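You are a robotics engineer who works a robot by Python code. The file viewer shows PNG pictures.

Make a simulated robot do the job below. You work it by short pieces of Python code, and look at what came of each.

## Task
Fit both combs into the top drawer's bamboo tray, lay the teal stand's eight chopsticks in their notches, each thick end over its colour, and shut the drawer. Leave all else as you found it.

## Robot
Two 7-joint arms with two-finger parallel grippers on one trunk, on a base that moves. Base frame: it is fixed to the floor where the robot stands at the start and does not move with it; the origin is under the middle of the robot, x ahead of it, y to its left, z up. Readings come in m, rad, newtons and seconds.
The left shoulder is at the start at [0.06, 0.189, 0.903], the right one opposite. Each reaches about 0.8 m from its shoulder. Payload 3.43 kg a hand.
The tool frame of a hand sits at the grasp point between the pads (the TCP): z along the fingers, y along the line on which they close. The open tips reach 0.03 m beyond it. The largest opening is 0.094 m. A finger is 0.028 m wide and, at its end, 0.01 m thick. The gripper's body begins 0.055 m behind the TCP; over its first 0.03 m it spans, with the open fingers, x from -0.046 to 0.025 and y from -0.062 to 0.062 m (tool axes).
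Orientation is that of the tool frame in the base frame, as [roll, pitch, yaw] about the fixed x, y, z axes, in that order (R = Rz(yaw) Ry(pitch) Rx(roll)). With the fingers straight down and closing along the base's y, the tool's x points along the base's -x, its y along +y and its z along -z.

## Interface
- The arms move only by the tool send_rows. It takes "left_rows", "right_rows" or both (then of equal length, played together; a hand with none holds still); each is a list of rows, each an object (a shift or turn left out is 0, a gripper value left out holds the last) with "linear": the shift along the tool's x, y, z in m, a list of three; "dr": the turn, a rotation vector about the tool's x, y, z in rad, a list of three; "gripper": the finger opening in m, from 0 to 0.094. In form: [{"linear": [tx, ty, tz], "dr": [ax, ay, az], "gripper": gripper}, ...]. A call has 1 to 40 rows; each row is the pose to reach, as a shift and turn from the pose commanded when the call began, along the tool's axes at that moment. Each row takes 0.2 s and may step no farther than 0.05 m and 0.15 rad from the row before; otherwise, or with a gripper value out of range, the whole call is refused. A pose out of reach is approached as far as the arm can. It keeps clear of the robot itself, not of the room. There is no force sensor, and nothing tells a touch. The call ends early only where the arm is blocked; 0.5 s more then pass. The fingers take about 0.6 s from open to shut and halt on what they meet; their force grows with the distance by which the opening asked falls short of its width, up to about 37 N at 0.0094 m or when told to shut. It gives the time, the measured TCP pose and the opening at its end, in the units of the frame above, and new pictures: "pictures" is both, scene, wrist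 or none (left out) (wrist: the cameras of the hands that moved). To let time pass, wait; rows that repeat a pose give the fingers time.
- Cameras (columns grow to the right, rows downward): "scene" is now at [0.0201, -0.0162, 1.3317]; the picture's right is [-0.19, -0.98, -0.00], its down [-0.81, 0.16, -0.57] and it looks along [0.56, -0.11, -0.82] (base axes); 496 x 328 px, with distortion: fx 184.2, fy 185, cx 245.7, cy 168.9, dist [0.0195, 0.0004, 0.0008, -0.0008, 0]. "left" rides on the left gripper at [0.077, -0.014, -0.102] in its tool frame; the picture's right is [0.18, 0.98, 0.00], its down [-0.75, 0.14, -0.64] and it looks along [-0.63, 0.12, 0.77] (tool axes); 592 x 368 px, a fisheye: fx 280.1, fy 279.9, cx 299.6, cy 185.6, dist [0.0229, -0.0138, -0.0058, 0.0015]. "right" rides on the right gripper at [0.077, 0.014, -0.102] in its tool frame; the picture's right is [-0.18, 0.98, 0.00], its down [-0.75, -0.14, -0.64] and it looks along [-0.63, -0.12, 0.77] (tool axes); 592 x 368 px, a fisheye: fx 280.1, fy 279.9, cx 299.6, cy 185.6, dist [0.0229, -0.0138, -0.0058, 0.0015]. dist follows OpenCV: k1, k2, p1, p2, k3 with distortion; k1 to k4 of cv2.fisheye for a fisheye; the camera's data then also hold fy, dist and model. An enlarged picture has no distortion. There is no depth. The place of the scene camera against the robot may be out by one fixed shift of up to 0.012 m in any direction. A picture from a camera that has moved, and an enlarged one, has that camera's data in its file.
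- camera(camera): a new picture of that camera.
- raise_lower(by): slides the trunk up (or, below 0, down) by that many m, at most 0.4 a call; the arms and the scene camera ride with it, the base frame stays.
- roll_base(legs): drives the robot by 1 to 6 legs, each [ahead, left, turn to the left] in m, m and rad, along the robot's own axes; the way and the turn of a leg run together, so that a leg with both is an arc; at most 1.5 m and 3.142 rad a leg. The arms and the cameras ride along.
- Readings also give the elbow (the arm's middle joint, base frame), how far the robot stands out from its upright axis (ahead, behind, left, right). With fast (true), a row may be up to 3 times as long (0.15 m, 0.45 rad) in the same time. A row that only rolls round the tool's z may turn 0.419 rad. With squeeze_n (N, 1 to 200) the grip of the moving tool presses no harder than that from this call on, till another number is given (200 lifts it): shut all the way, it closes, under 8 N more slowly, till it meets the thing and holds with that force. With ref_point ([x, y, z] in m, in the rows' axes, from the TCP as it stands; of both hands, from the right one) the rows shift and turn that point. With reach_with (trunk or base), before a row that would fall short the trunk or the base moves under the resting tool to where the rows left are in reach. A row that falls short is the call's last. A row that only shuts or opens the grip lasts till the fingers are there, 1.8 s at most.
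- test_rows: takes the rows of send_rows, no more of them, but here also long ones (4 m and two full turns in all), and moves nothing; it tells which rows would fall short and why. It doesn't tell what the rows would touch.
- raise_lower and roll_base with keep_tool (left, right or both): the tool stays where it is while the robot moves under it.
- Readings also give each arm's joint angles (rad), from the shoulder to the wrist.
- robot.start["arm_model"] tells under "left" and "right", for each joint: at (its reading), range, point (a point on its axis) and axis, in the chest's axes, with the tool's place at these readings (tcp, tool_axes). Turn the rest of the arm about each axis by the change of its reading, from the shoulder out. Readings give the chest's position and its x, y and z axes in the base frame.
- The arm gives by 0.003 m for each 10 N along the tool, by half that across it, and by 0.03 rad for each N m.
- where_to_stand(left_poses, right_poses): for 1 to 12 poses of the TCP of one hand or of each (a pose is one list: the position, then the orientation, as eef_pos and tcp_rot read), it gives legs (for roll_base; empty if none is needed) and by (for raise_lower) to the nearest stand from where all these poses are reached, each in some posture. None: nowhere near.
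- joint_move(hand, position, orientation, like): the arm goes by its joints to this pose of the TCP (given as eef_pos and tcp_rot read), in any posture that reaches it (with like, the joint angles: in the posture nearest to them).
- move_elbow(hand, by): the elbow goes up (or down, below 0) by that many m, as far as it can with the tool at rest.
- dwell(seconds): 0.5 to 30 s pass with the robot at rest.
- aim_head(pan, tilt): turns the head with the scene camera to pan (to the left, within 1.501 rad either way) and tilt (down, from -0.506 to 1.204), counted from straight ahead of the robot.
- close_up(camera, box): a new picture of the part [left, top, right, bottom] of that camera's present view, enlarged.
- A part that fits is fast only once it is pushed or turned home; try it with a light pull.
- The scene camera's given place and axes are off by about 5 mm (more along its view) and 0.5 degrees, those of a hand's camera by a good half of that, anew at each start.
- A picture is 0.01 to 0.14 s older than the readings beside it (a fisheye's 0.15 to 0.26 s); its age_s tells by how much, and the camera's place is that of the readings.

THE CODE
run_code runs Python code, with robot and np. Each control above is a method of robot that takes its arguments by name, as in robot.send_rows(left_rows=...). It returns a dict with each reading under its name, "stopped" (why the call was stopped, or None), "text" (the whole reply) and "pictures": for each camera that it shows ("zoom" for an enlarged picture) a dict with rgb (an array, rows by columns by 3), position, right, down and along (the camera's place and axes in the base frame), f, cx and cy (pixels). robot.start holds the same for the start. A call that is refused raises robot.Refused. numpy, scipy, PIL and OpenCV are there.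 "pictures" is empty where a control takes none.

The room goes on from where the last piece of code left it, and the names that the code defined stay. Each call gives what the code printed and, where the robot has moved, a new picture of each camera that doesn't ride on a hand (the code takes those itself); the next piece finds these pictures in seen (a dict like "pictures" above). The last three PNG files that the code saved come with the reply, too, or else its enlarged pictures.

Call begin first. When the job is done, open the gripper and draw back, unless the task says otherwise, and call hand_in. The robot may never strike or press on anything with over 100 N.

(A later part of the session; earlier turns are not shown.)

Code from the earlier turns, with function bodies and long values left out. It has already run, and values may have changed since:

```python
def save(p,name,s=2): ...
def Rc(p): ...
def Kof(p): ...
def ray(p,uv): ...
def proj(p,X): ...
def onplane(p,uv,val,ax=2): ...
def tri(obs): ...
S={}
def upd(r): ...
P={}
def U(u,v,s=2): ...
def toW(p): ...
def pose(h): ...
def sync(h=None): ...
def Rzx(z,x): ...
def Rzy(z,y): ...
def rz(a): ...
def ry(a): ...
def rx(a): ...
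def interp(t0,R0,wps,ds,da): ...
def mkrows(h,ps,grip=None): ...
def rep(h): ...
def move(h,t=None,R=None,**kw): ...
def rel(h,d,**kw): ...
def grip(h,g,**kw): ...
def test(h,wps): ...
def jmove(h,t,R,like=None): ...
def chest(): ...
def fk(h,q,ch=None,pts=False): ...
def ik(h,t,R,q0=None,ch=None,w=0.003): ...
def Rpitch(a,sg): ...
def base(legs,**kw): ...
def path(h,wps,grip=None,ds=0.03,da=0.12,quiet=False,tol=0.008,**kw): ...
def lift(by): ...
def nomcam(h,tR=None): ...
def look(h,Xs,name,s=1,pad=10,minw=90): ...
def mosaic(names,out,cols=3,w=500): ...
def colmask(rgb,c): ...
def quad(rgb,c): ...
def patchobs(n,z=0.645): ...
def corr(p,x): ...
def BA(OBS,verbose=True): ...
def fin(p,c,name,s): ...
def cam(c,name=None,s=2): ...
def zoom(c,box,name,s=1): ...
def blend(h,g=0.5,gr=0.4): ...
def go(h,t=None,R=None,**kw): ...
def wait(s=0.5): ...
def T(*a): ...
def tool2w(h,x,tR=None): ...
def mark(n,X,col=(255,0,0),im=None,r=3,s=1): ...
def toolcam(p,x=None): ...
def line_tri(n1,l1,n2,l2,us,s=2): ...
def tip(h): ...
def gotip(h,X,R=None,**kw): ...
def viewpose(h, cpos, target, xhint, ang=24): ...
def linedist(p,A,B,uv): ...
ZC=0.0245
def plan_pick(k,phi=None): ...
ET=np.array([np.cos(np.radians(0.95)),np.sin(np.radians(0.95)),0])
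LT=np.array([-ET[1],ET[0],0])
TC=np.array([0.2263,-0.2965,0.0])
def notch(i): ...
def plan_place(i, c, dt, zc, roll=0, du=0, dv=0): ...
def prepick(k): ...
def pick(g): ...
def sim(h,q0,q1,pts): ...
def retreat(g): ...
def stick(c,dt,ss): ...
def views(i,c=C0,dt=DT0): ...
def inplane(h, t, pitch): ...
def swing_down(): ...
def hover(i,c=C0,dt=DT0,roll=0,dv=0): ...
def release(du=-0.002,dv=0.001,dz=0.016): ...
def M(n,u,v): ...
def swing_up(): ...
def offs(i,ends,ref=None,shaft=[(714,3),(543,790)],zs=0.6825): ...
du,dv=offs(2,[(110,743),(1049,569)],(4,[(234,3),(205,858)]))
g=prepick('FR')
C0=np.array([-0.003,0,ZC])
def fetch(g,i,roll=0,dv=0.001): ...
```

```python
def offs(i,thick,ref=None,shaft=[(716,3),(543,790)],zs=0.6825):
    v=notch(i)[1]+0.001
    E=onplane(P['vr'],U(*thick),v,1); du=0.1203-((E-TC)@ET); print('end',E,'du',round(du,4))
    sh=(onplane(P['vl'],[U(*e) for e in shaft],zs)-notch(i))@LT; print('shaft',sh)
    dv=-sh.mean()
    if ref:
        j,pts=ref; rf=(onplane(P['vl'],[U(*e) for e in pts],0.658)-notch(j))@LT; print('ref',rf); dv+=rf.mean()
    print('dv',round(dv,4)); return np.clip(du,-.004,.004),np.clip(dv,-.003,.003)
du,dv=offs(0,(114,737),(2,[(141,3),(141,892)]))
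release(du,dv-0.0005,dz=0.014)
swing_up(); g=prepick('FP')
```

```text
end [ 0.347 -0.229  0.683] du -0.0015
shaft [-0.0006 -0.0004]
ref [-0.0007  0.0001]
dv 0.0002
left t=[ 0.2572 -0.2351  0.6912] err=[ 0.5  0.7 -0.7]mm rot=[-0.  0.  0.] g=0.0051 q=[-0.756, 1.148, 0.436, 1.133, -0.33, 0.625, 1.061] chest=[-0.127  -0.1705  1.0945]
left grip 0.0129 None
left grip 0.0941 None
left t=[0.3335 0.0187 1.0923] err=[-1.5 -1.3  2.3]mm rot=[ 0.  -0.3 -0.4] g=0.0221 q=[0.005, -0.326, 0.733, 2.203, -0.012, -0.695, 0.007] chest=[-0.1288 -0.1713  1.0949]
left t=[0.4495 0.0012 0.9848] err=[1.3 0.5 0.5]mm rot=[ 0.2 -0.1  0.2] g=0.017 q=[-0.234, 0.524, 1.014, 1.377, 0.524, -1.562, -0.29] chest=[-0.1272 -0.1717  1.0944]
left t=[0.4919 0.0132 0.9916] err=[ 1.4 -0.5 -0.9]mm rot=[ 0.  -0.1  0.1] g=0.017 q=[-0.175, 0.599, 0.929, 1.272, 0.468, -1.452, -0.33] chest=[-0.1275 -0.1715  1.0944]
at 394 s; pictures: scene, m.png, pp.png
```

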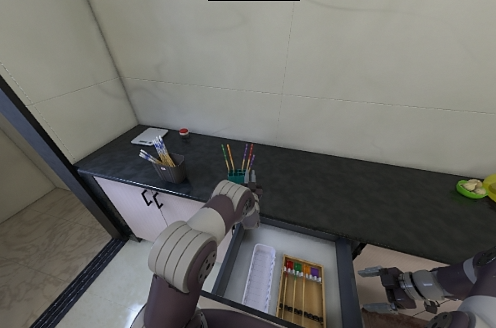

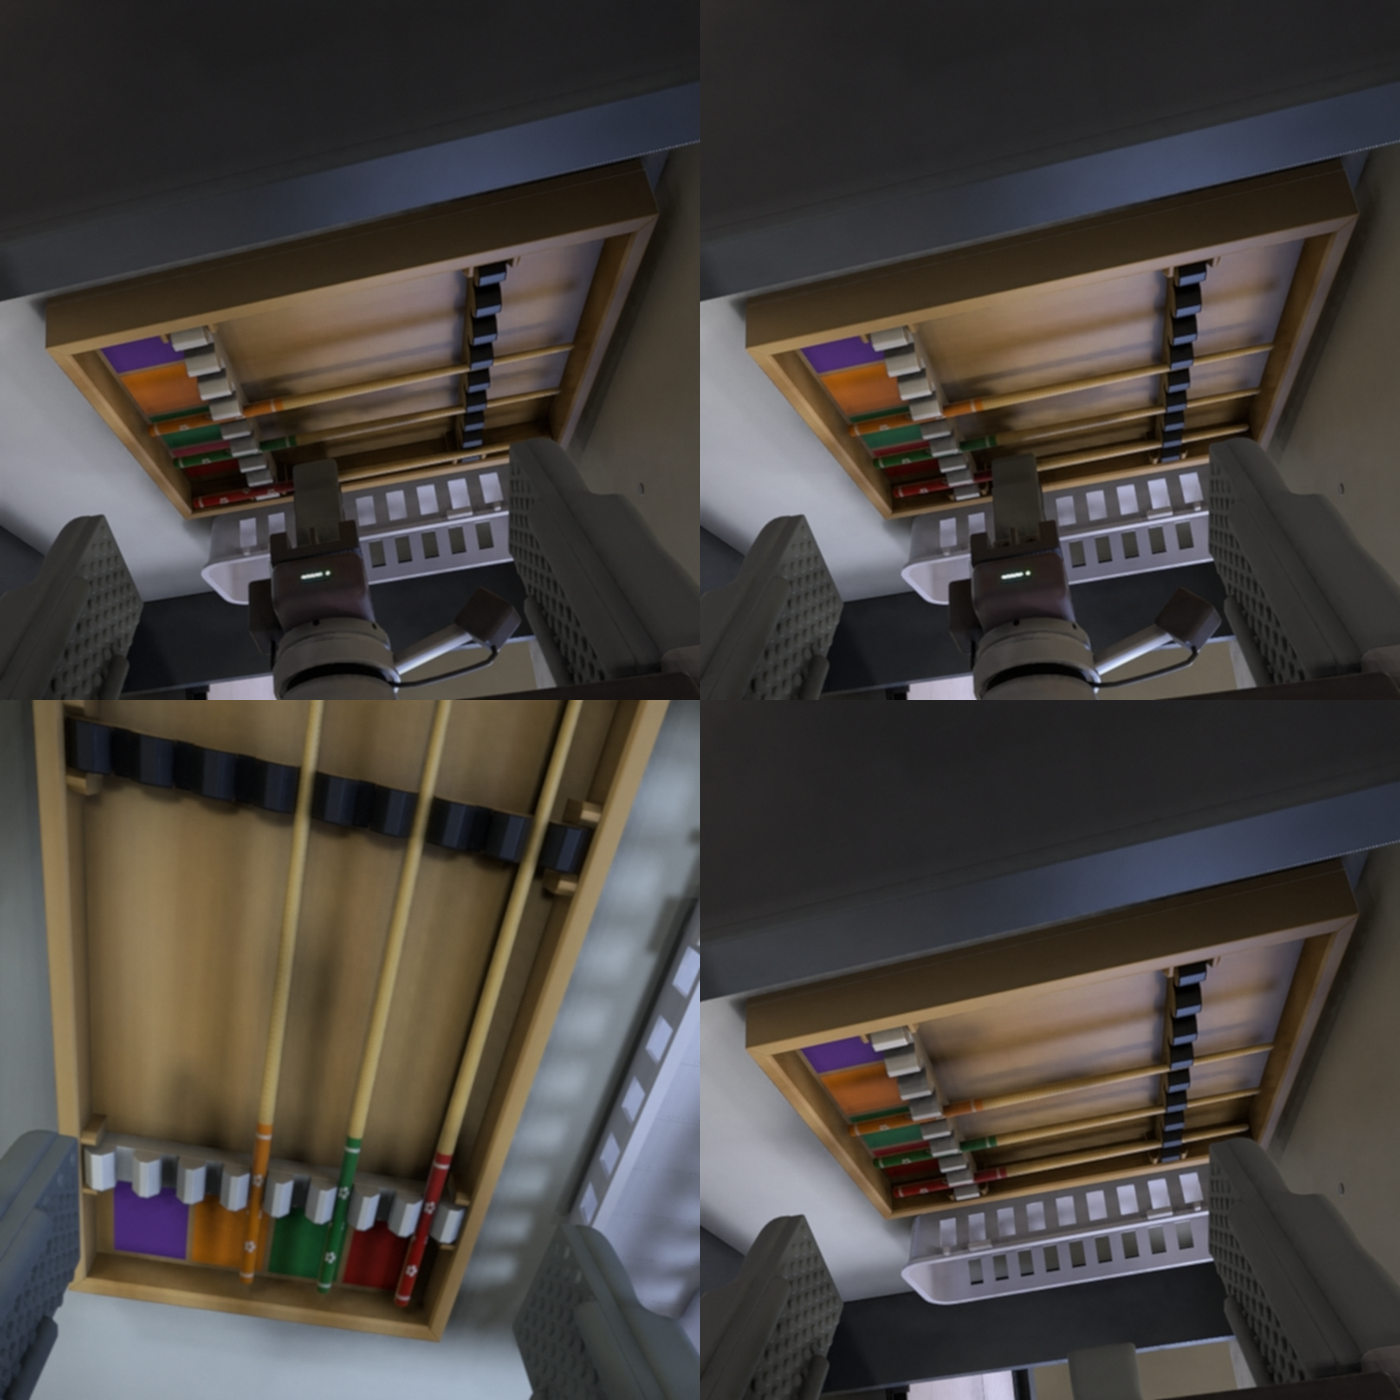

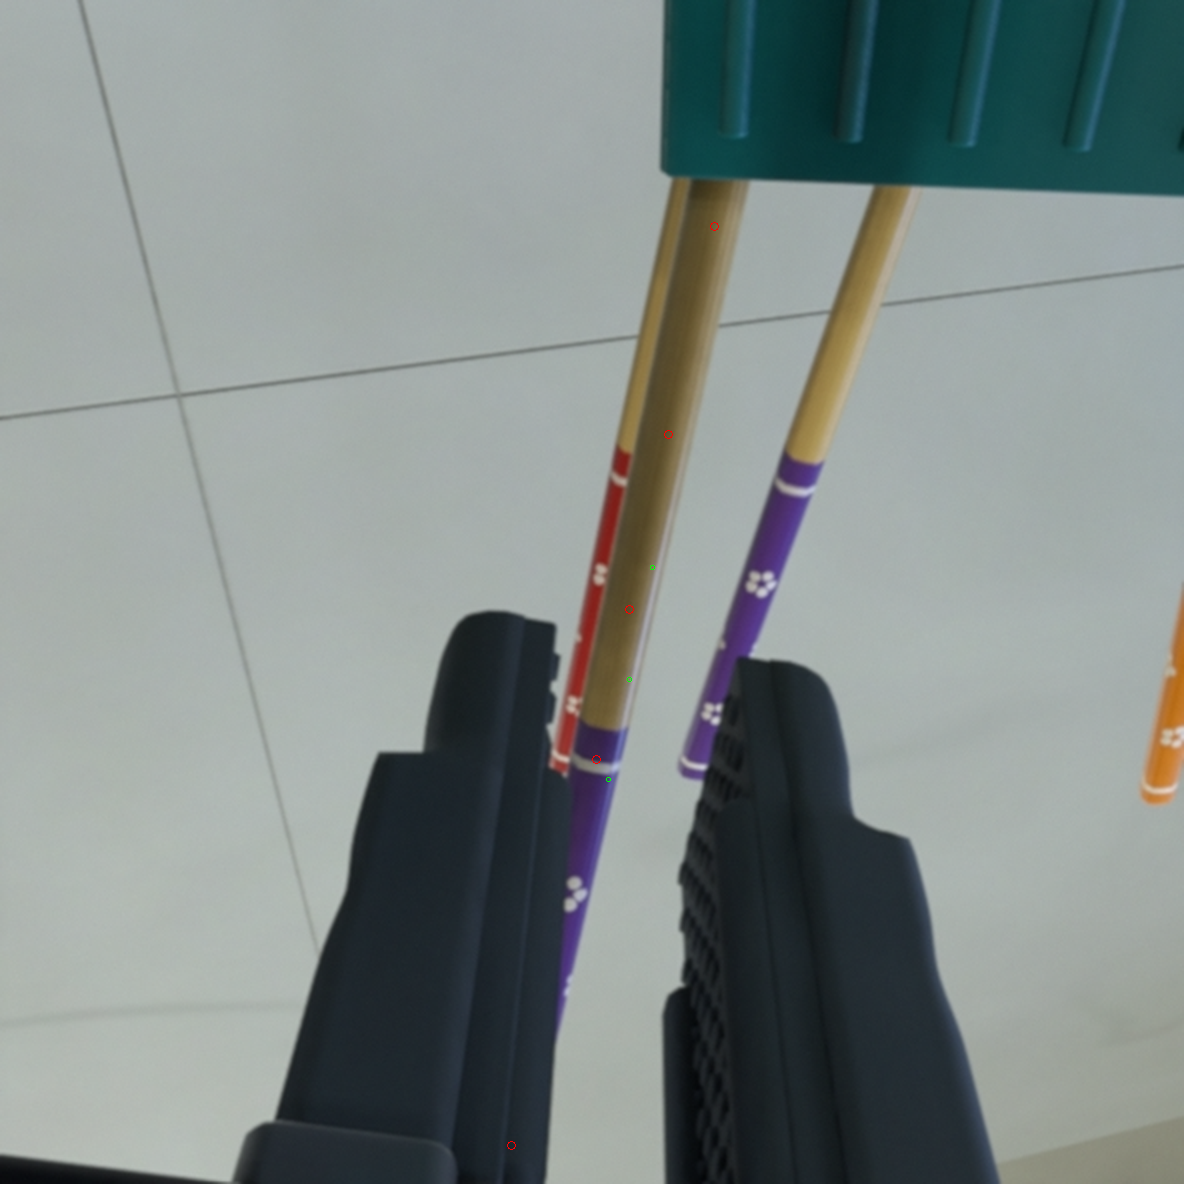

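```python
C0=np.array([-0.0035,0,ZC])
fetch(g,7,roll=-15,dv=0.001)
```

```text
left t=[0.5164 0.0226 0.9998] err=[-2.3  0.3  1.7]mm rot=[ 0.  -0.   0.1] g=0.017 q=[-0.141, 0.648, 0.873, 1.204, 0.438, -1.379, -0.351] chest=[-0.1276 -0.1715  1.0944]
left grip 0.0053 None
left t=[ 0.5041 -0.0067  1.1186] err=[ 0.6 -1.6 -0.4]mm rot=[-0.1  0.2 -0.4] g=0.0051 q=[-0.215, 0.304, 0.813, 1.414, 0.532, -1.22, -0.473] chest=[-0.1291 -0.1716  1.0943]
left t=[0.3296 0.0318 1.1023] err=[-0.4  1.8  2.3]mm rot=[-0.   0.1  0. ] g=0.0051 q=[0.017, -0.332, 0.679, 2.241, 0.045, -0.679, -0.024] chest=[-0.1287 -0.1702  1.0934]
left t=[ 0.2706 -0.1204  0.9378] err=[ 0.6 -0.4 -2.2]mm rot=[-0.   0.  -0.2] g=0.0051 q=[-0.387, 0.293, 0.431, 1.785, 0.002, 0.628, -0.007] chest=[-0.1273 -0.1716  1.0944]
left t=[ 0.2597 -0.3532  0.7057] err=[ 1.1  2.  -0.4]mm rot=[ 0.  -0.3  0.1] g=0.0051 q=[-0.778, 1.107, 0.475, 1.084, 0.574, 0.325, 0.262] chest=[-0.1281 -0.1723  1.094 ]
at 411 s; pictures: scene, vr.png, vl.png
```

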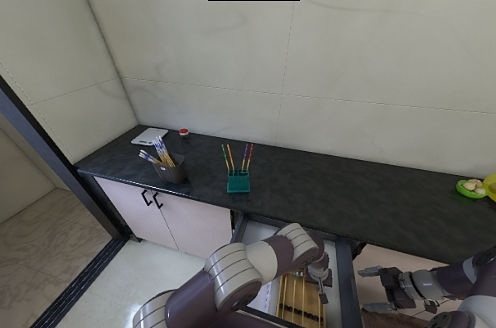

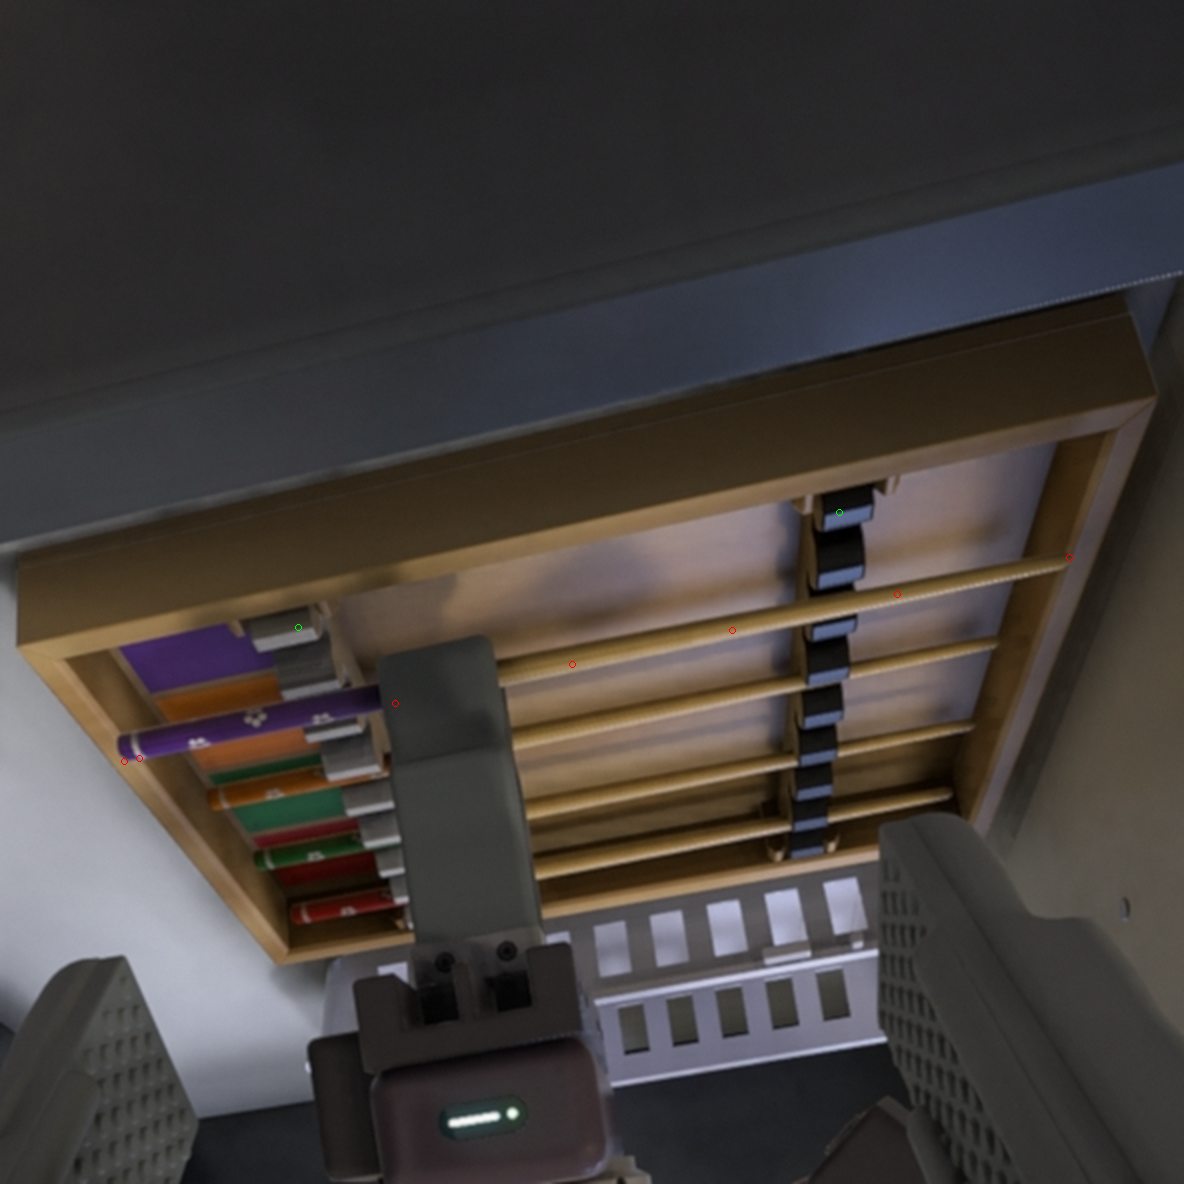

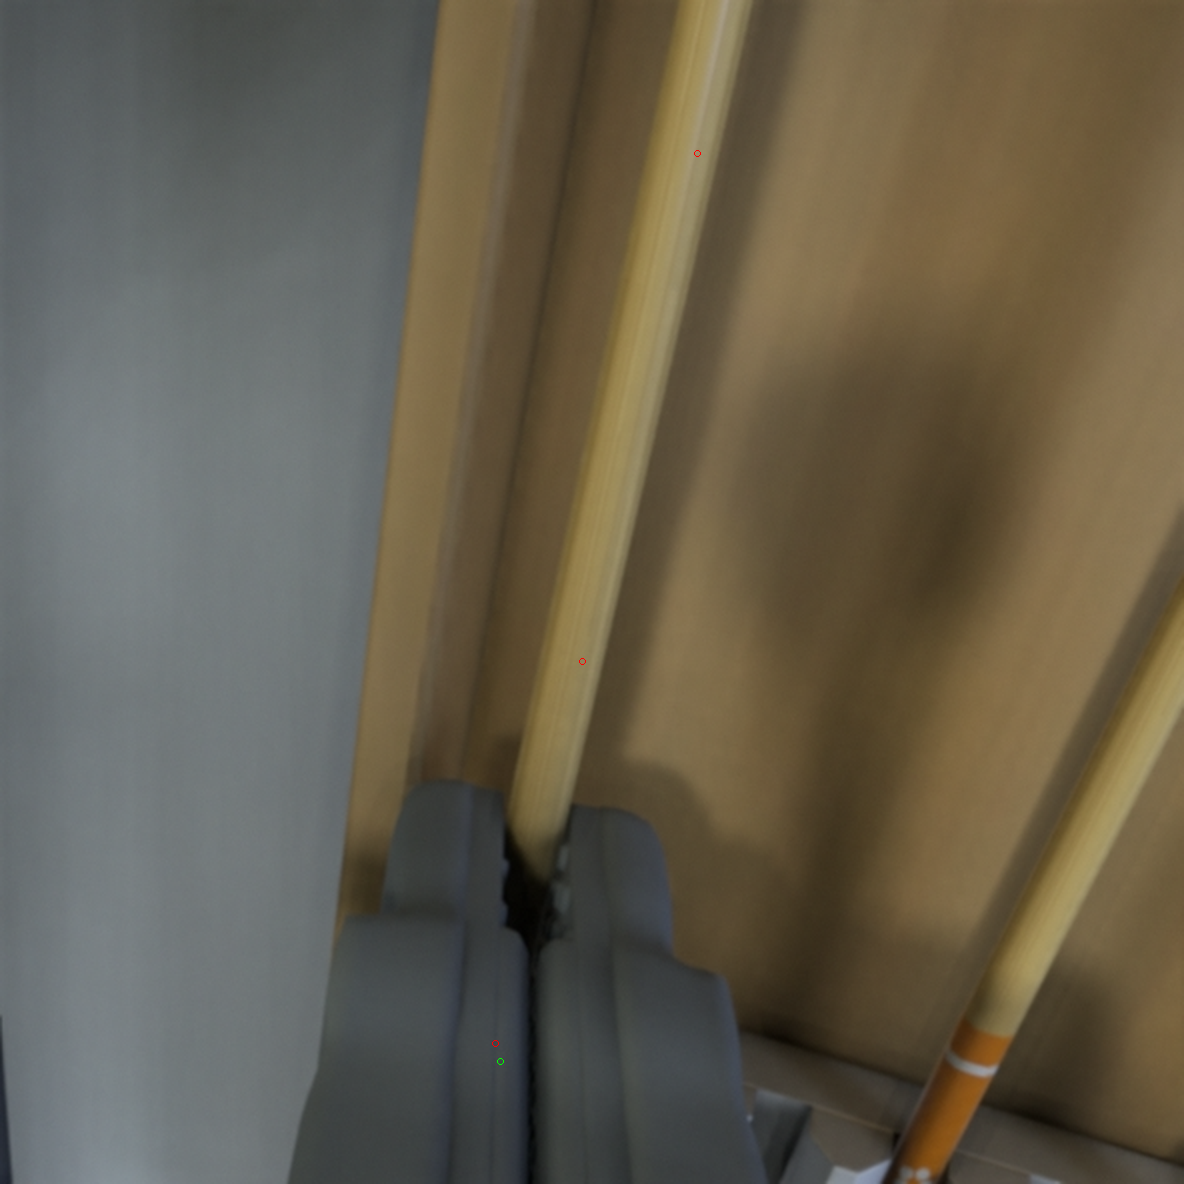

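```python
print(onplane(P['vr'],[U(119,748),U(1067,563)],notch(7)[1]+0.001,1))
print('wall',(onplane(P['vl'],[U(520,5),U(415,720)],0.666)-notch(7))@LT)
du,dv=offs(7,(119,748),(4,[(1172,650),(972,1066)]))
release(du,dv+0.0005,dz=0.0135)
swing_up(); g=prepick('BG')
```

```text
[[ 0.3481 -0.362   0.6816]
 [ 0.1089 -0.362   0.6803]]
wall [-0.0169 -0.0168]
end [ 0.3481 -0.362   0.6816] du -0.0004
shaft [0.0016 0.0017]
ref [0.0001 0.0018]
dv -0.0008
left t=[ 0.2584 -0.3558  0.6924] err=[-0.4 -1.4 -0. ]mm rot=[ 0.  -0.2  0.1] g=0.0051 q=[-0.782, 1.152, 0.473, 1.049, 0.583, 0.318, 0.255] chest=[-0.1282 -0.1724  1.094 ]
left grip 0.0103 None
left grip 0.0939 None
left t=[0.3357 0.02   1.088 ] err=[ 0.7 -0.  -2. ]mm rot=[ 0.1  0.1 -0.2] g=0.0174 q=[0.003, -0.269, 0.674, 2.236, 0.0, -0.721, -0.002] chest=[-0.1287 -0.1707  1.0941]
left t=[0.4694 0.1231 1.0185] err=[-0.1  2.1 -1.9]mm rot=[ 0.   0.4 -0.2] g=0.0174 q=[0.127, 0.323, 0.763, 1.639, 0.199, -0.988, 0.089] chest=[-0.1274 -0.1709  1.0947]
left t=[0.5127 0.1336 1.013 ] err=[ 0.8 -0.5  0.2]mm rot=[-0.1  0.4 -0.1] g=0.0174 q=[0.141, 0.459, 0.698, 1.478, 0.197, -0.899, 0.073] chest=[-0.1274 -0.1709  1.0947]
at 426 s; pictures: scene, m.png, pp.png
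```

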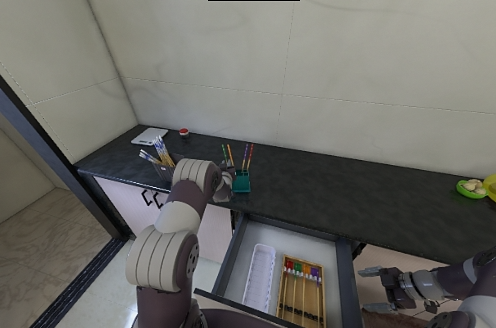

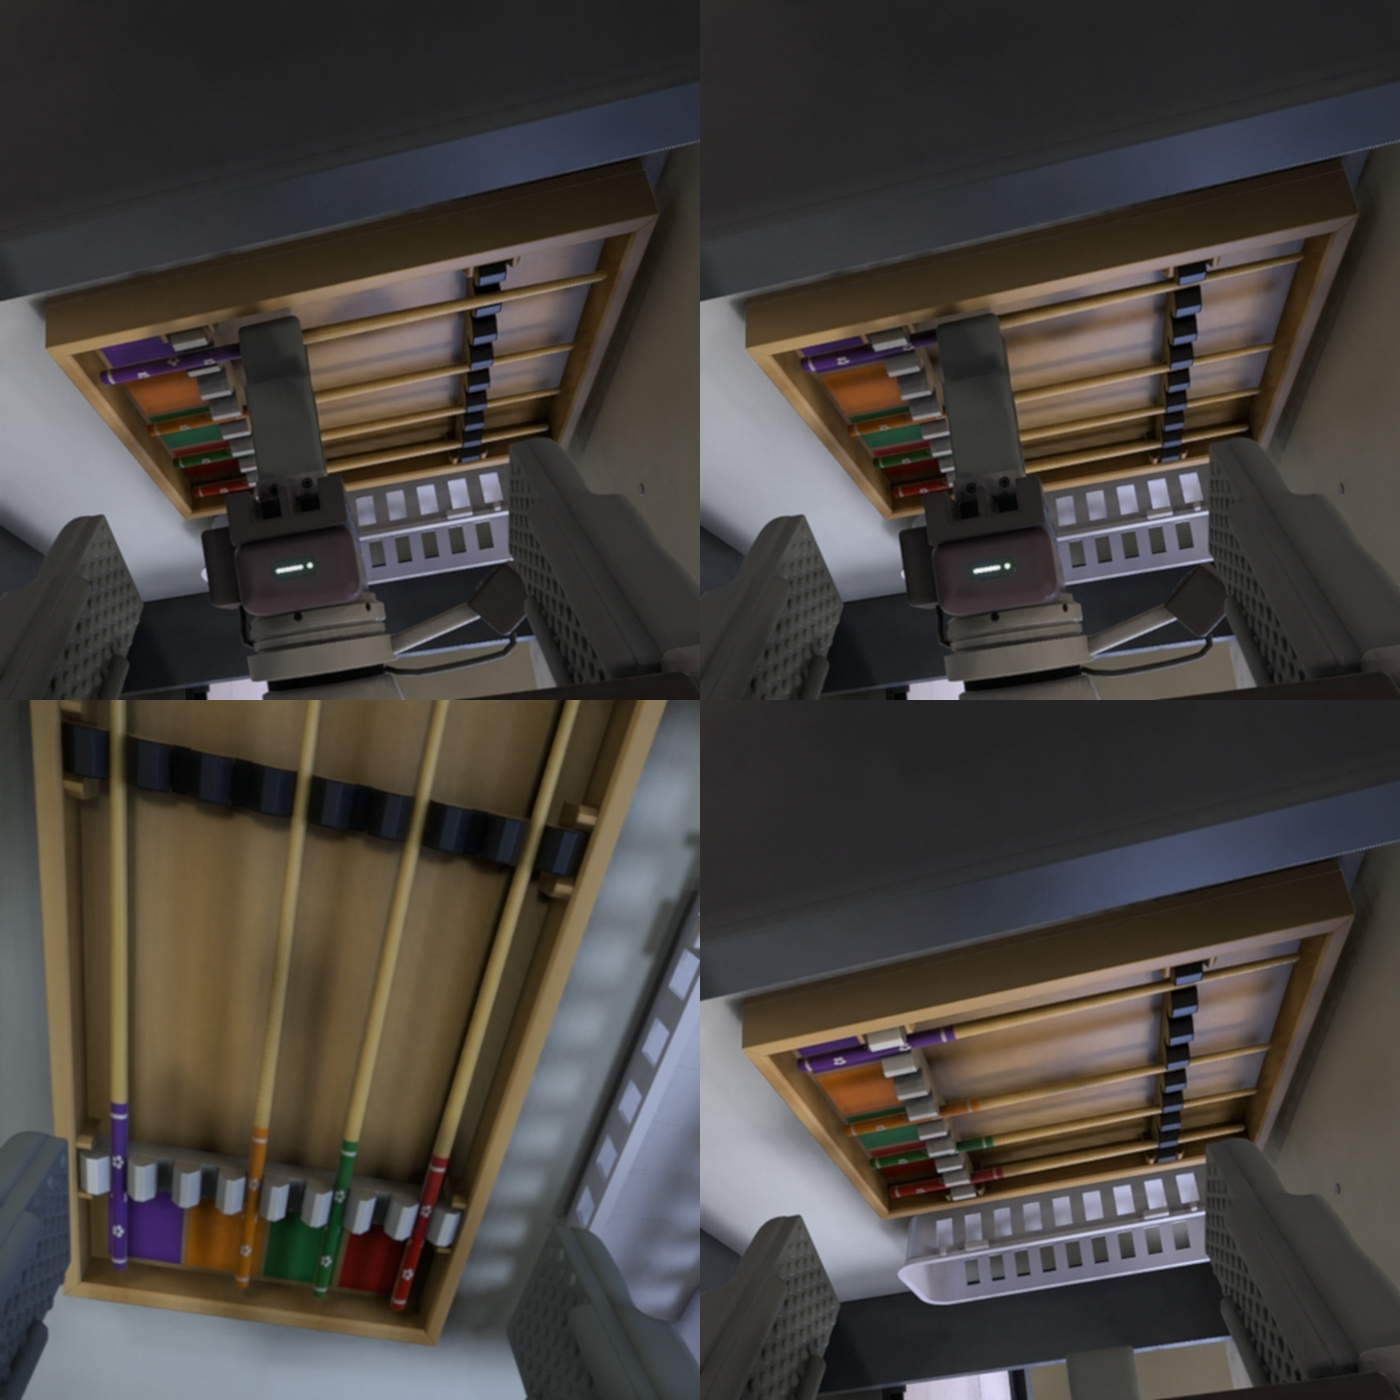

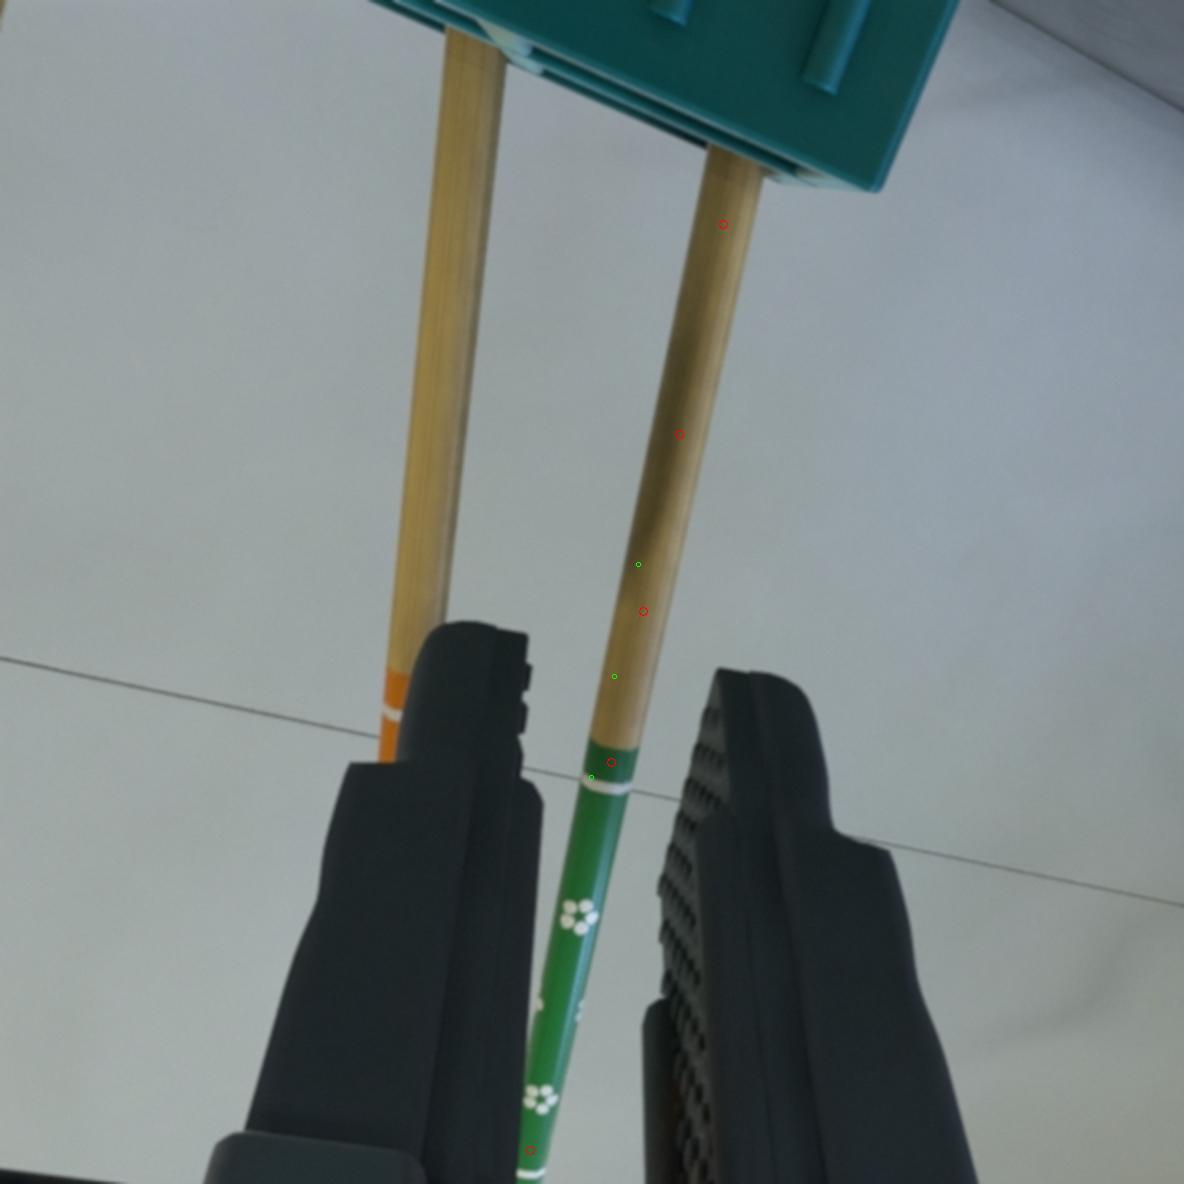

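```python
fetch(g,3,dv=0.001)
```

```text
left t=[0.5394 0.1448 1.0064] err=[-0.7  1.9 -1.3]mm rot=[-0.2 -0.3 -0. ] g=0.0174 q=[0.155, 0.567, 0.649, 1.36, 0.185, -0.846, 0.077] chest=[-0.1273 -0.171   1.0947]
left grip 0.0058 None
left t=[0.5553 0.1689 1.1291] err=[ 1.7 -0.4 -0. ]mm rot=[0.3 0.1 0. ] g=0.0056 q=[0.206, 0.407, 0.503, 1.356, 0.178, -0.534, 0.028] chest=[-0.1277 -0.1709  1.0947]
left t=[0.3311 0.0275 1.1017] err=[ 1.1 -2.5  1.7]mm rot=[-0.1  0.1  0.2] g=0.0056 q=[-0.005, -0.33, 0.684, 2.238, 0.082, -0.684, -0.044] chest=[-0.1289 -0.1708  1.0948]
left t=[ 0.2697 -0.1212  0.9383] err=[-0.3 -1.2 -1.7]mm rot=[-0.1  0.2 -0. ] g=0.0056 q=[-0.391, 0.293, 0.433, 1.78, 0.005, 0.632, -0.002] chest=[-0.1283 -0.1718  1.0943]
left t=[ 0.2582 -0.2849  0.7075] err=[0.8 0.6 0.5]mm rot=[ 0.1  0.  -0.1] g=0.0056 q=[-0.752, 1.068, 0.452, 1.189, -0.017, 0.426, 0.784] chest=[-0.1281 -0.1722  1.0937]
at 443 s; pictures: scene, vr.png, vl.png
```

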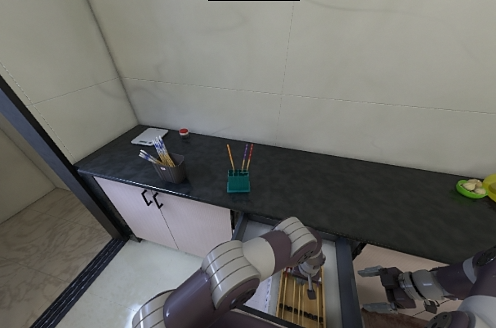

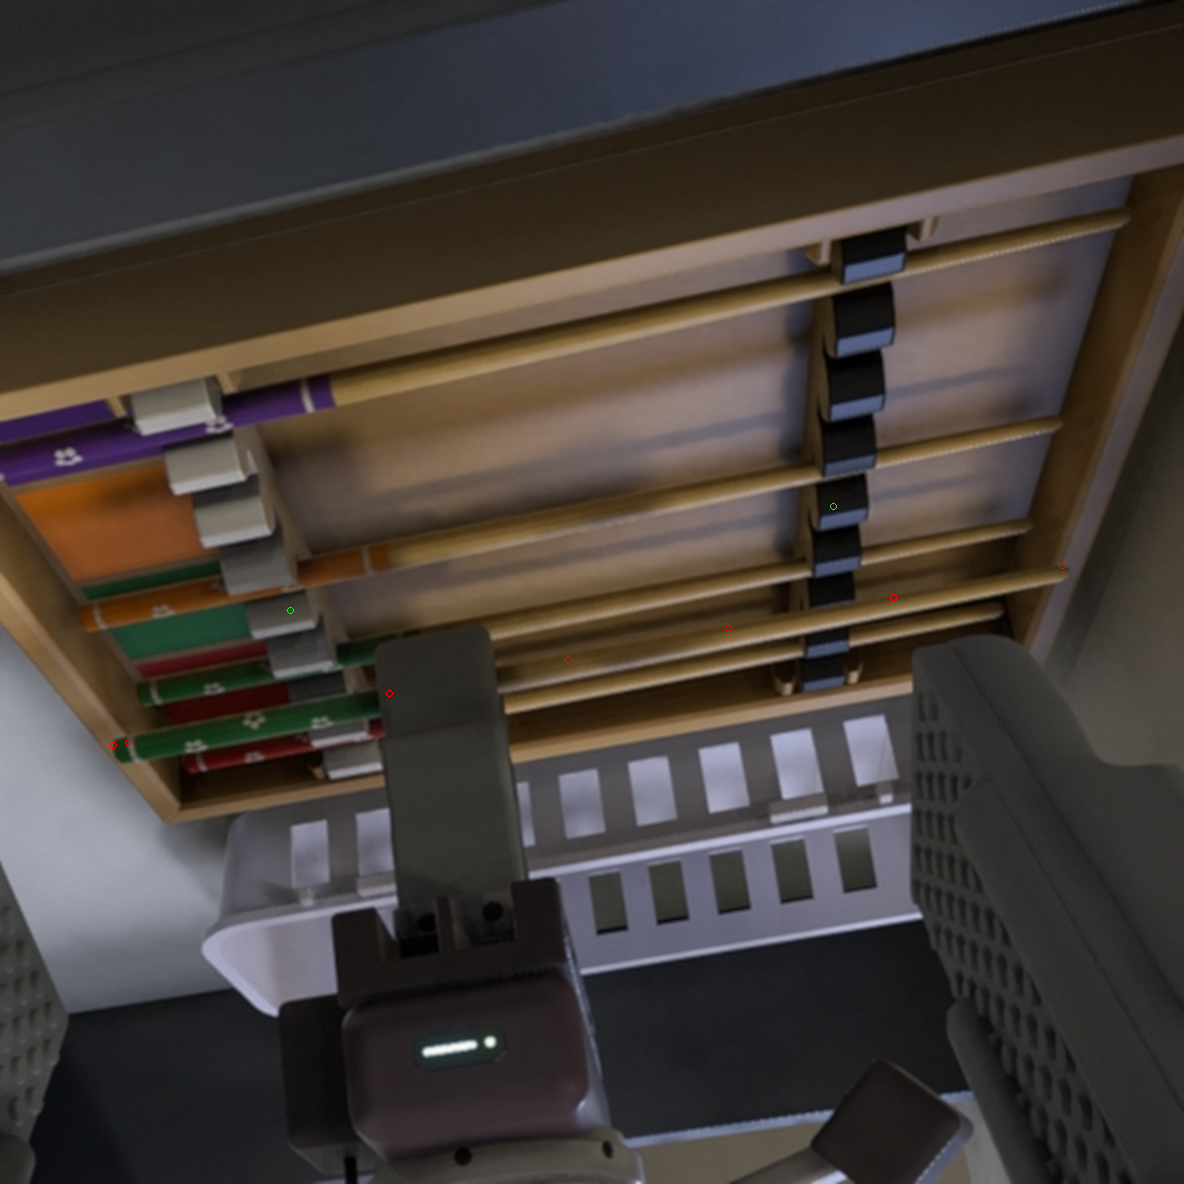

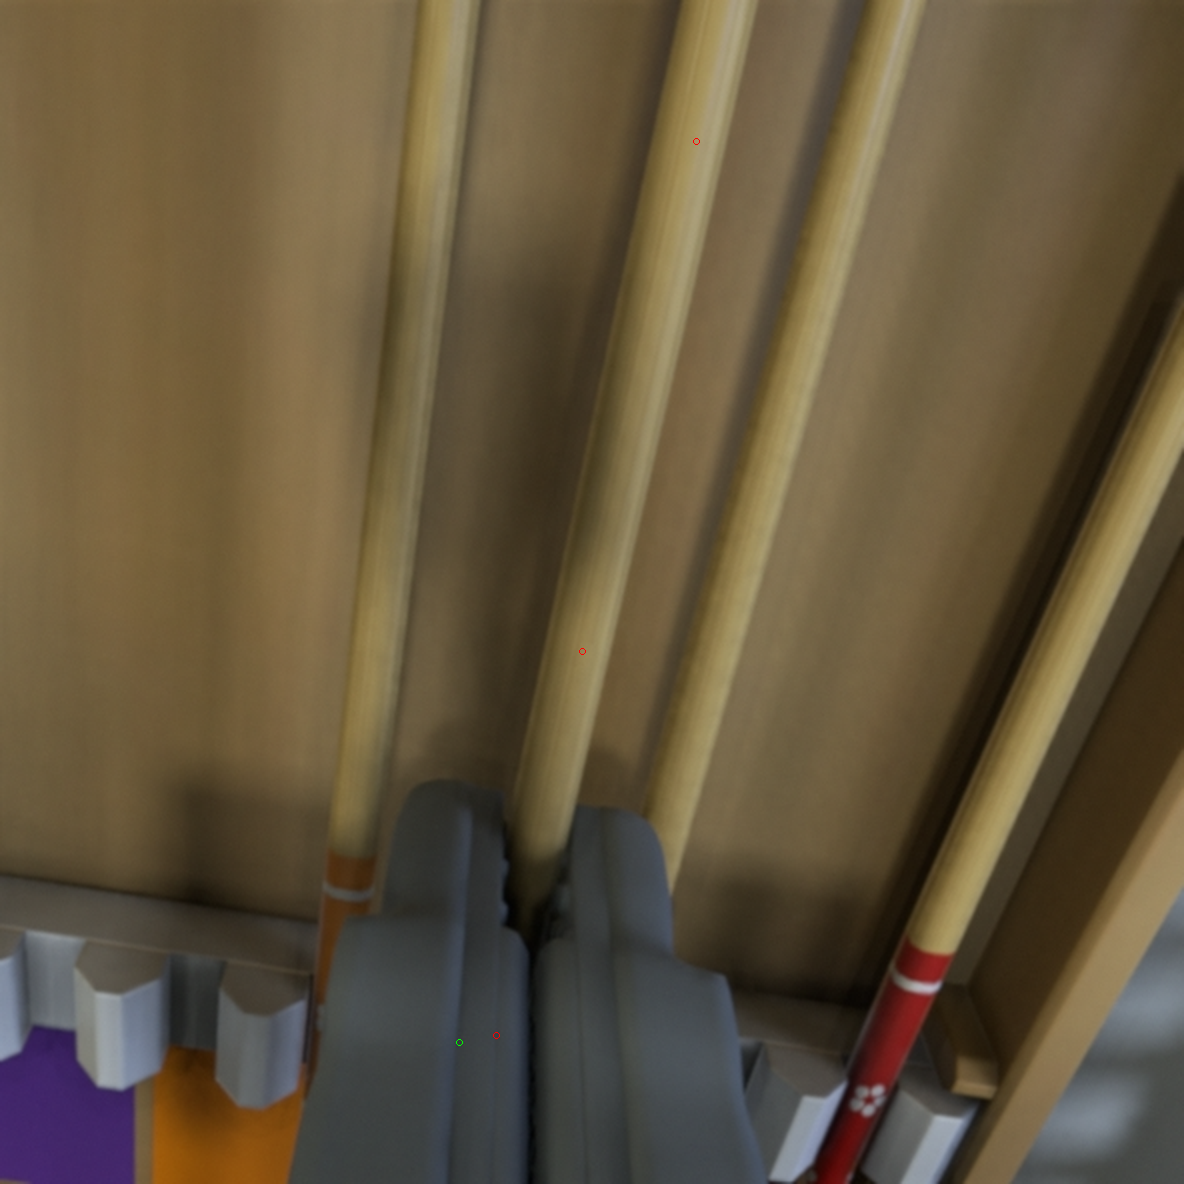

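```python
print(onplane(P['vr'],[U(115,751),U(1068,572)],notch(3)[1]+0.001,1))
offs(3,(115,751),(2,[(896,3),(676,800)]),shaft=[(719,3),(546,790)],zs=0.684)
du,dv=offs(3,(115,751),(4,[(450,3),(349,893)]),shaft=[(719,3),(546,790)],zs=0.684)
release(du,dv,dz=0.0157)
swing_up(); g=prepick('BO')
```

```text
[[ 0.3457 -0.286   0.6872]
 [ 0.1058 -0.286   0.6832]]
end [ 0.3457 -0.286   0.6872] du 0.0008
shaft [0.001 0.001]
ref [-0.0001  0.0008]
dv -0.0007
end [ 0.3457 -0.286   0.6872] du 0.0008
shaft [0.001 0.001]
ref [0.0002 0.0009]
dv -0.0005
left t=[ 0.2595 -0.2871  0.6919] err=[ 0.9 -1.4  0.4]mm rot=[0.1 0.  0.1] g=0.0056 q=[-0.754, 1.126, 0.443, 1.143, -0.017, 0.422, 0.784] chest=[-0.1281 -0.1722  1.0937]
left grip 0.0105 None
left grip 0.094 None
left t=[0.3346 0.0208 1.0888] err=[-0.4  0.8 -1.2]mm rot=[ 0.  -0.1 -0. ] g=0.0179 q=[0.002, -0.321, 0.738, 2.203, 0.002, -0.703, -0.002] chest=[-0.1291 -0.1699  1.0945]
left t=[0.4778 0.0968 1.0197] err=[ 0.2 -1.  -0.8]mm rot=[-0.2  0.1  0.2] g=0.0171 q=[0.051, 0.302, 0.819, 1.573, 0.3, -0.969, 0.042] chest=[-0.1278 -0.1707  1.0945]
left t=[0.5207 0.1124 1.0124] err=[ 0.8  1.4 -0.5]mm rot=[ 0.1 -0.   0.1] g=0.0171 q=[0.082, 0.447, 0.749, 1.41, 0.281, -0.881, 0.028] chest=[-0.128  -0.1706  1.0945]
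at 458 s; pictures: scene, m.png, pp.png
```

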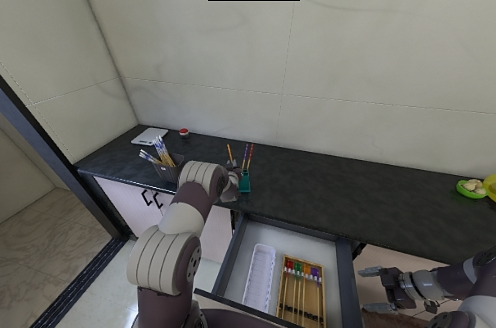

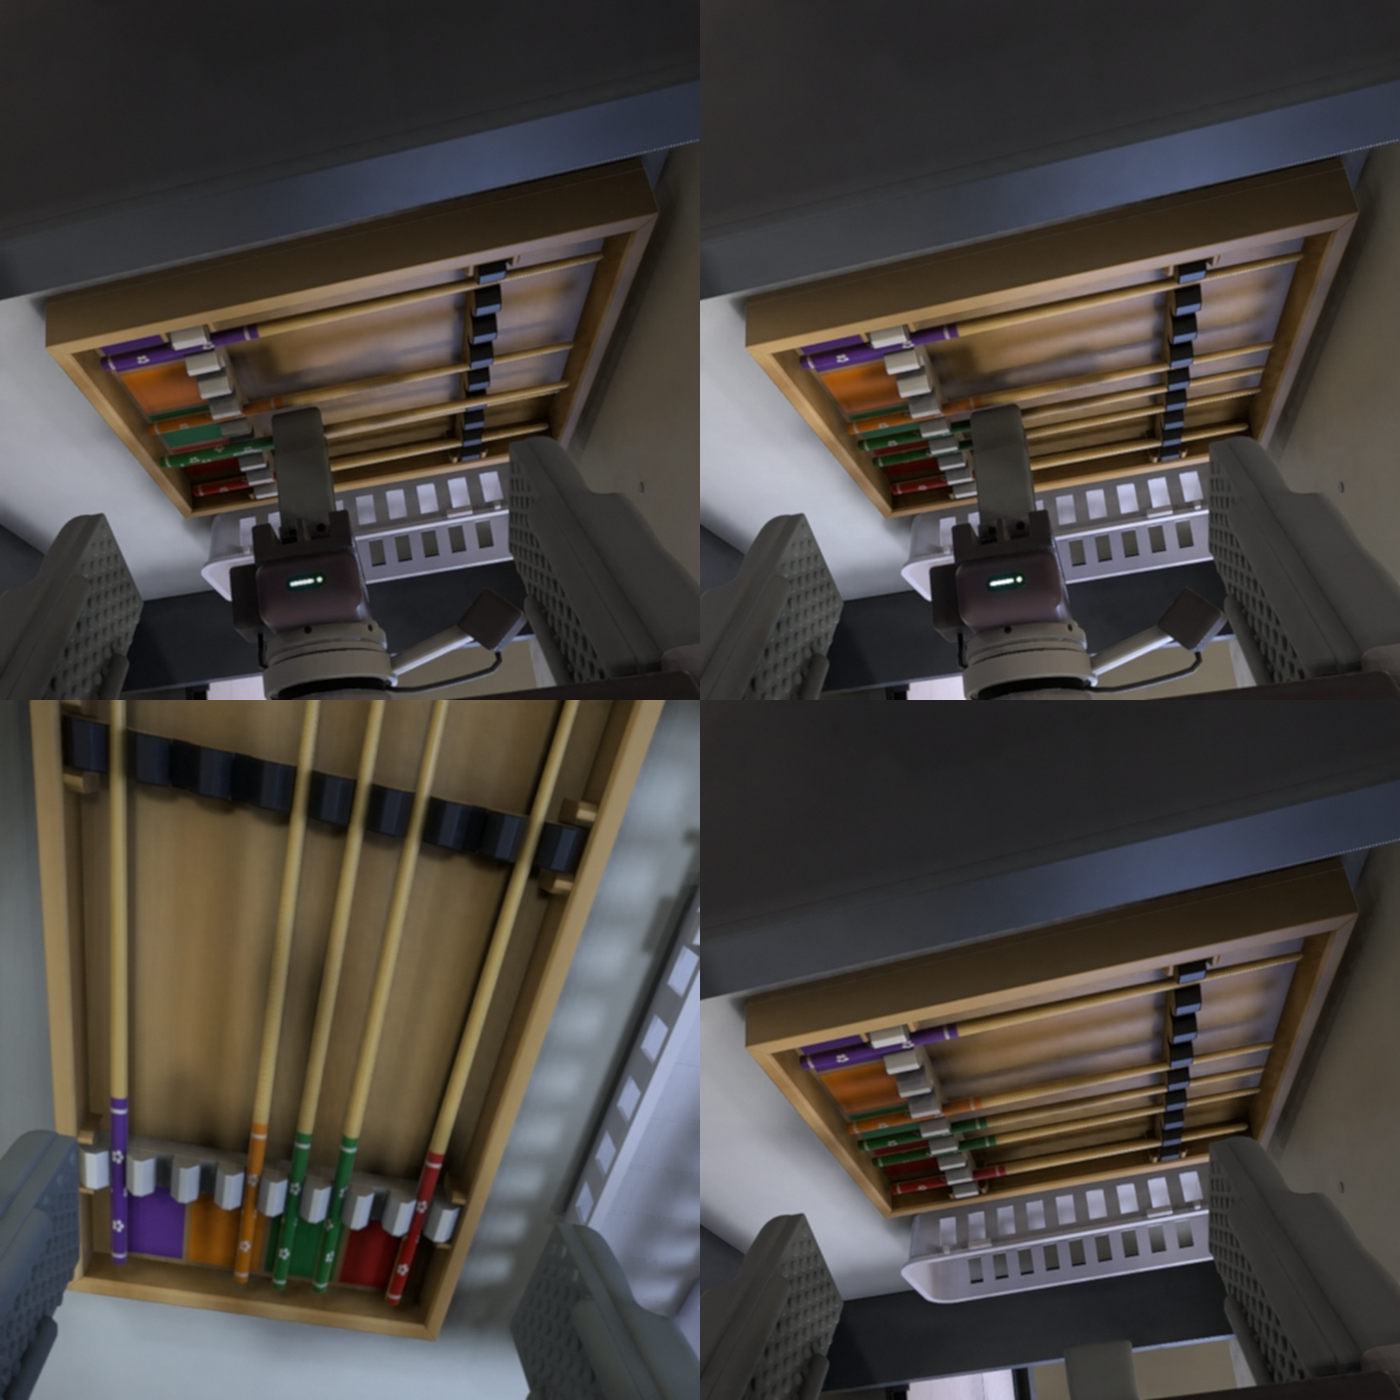

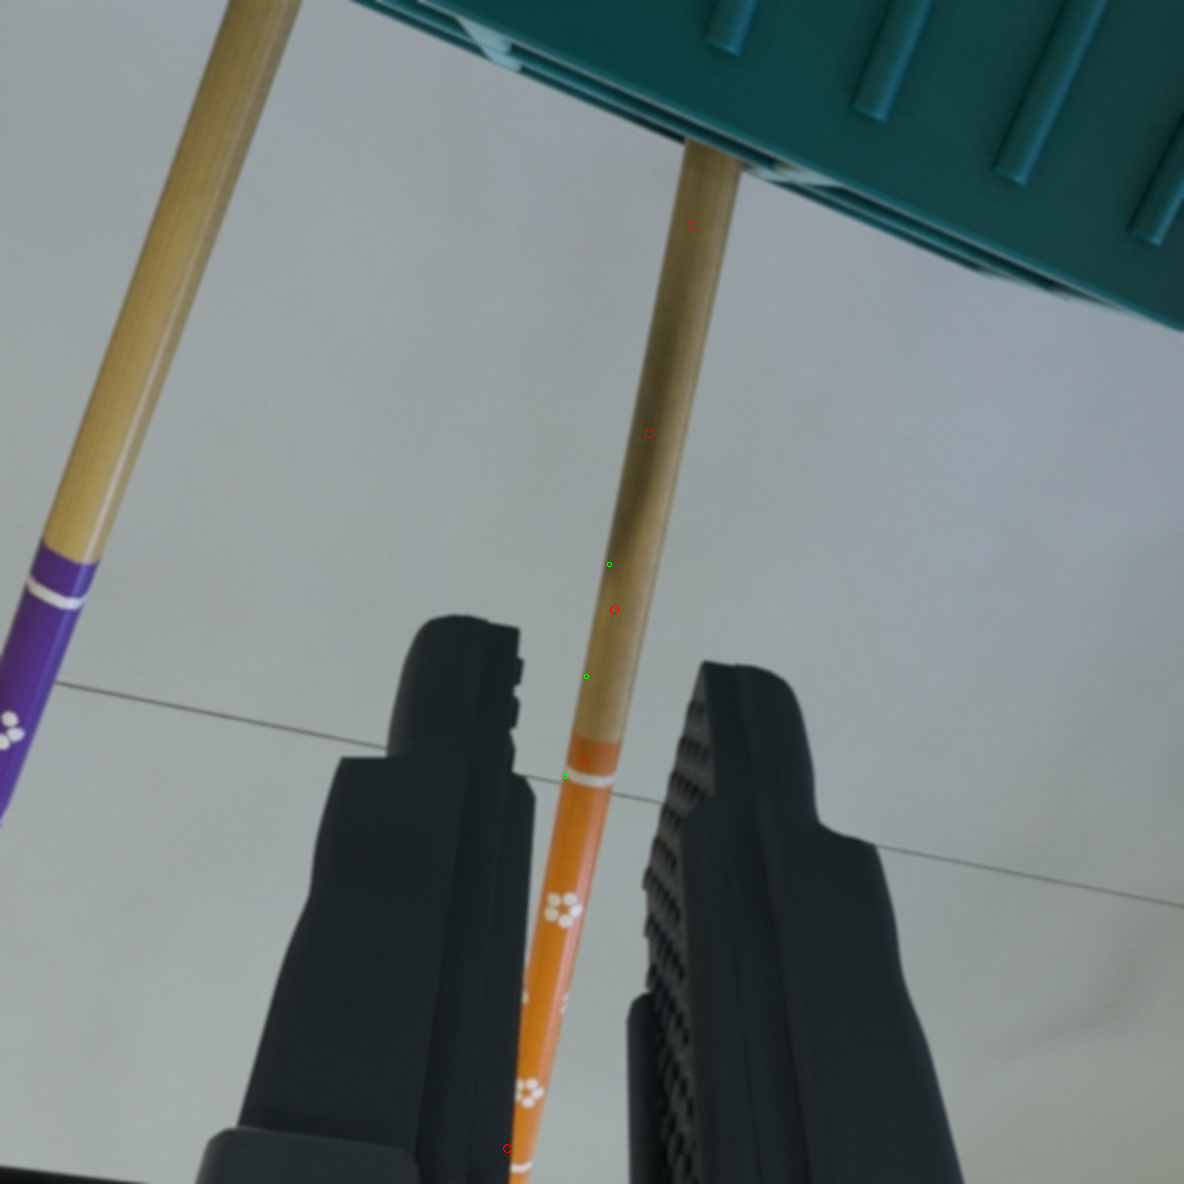

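```python
g['t']=g['t']-0.001*g['R'][:,2]
fetch(g,5,dv=0.0007)
```

```text
left t=[0.5465 0.1197 1.0083] err=[-0.7  0.3  0.3]mm rot=[-0.1  0.1 -0.3] g=0.0171 q=[0.098, 0.543, 0.7, 1.306, 0.264, -0.82, 0.023] chest=[-0.1281 -0.1707  1.0945]
left grip 0.0056 None
left t=[0.5605 0.1485 1.1303] err=[-0.5  2.7  0.9]mm rot=[ 0.1  0.1 -0.3] g=0.0056 q=[0.161, 0.393, 0.55, 1.302, 0.269, -0.515, -0.044] chest=[-0.1275 -0.1715  1.0943]
left t=[0.3315 0.0312 1.1004] err=[1.5 1.2 0.4]mm rot=[-0.1 -0.1  0.1] g=0.0056 q=[0.012, -0.33, 0.689, 2.239, 0.051, -0.695, -0.024] chest=[-0.1294 -0.1706  1.0941]
left t=[ 0.2702 -0.1224  0.9389] err=[ 0.2 -2.4 -1.1]mm rot=[-0.1 -0.3 -0.2] g=0.0056 q=[-0.394, 0.305, 0.41, 1.799, -0.002, 0.62, 0.003] chest=[-0.129  -0.171   1.0941]
left t=[ 0.2596 -0.3244  0.7054] err=[ 1.5 -0.6 -1.6]mm rot=[-0.3 -0.3  0.3] g=0.0056 q=[-0.812, 1.164, 0.368, 1.087, -0.016, 0.51, 0.846] chest=[-0.1274 -0.1724  1.095 ]
at 477 s; pictures: scene, vr.png, vl.png
```

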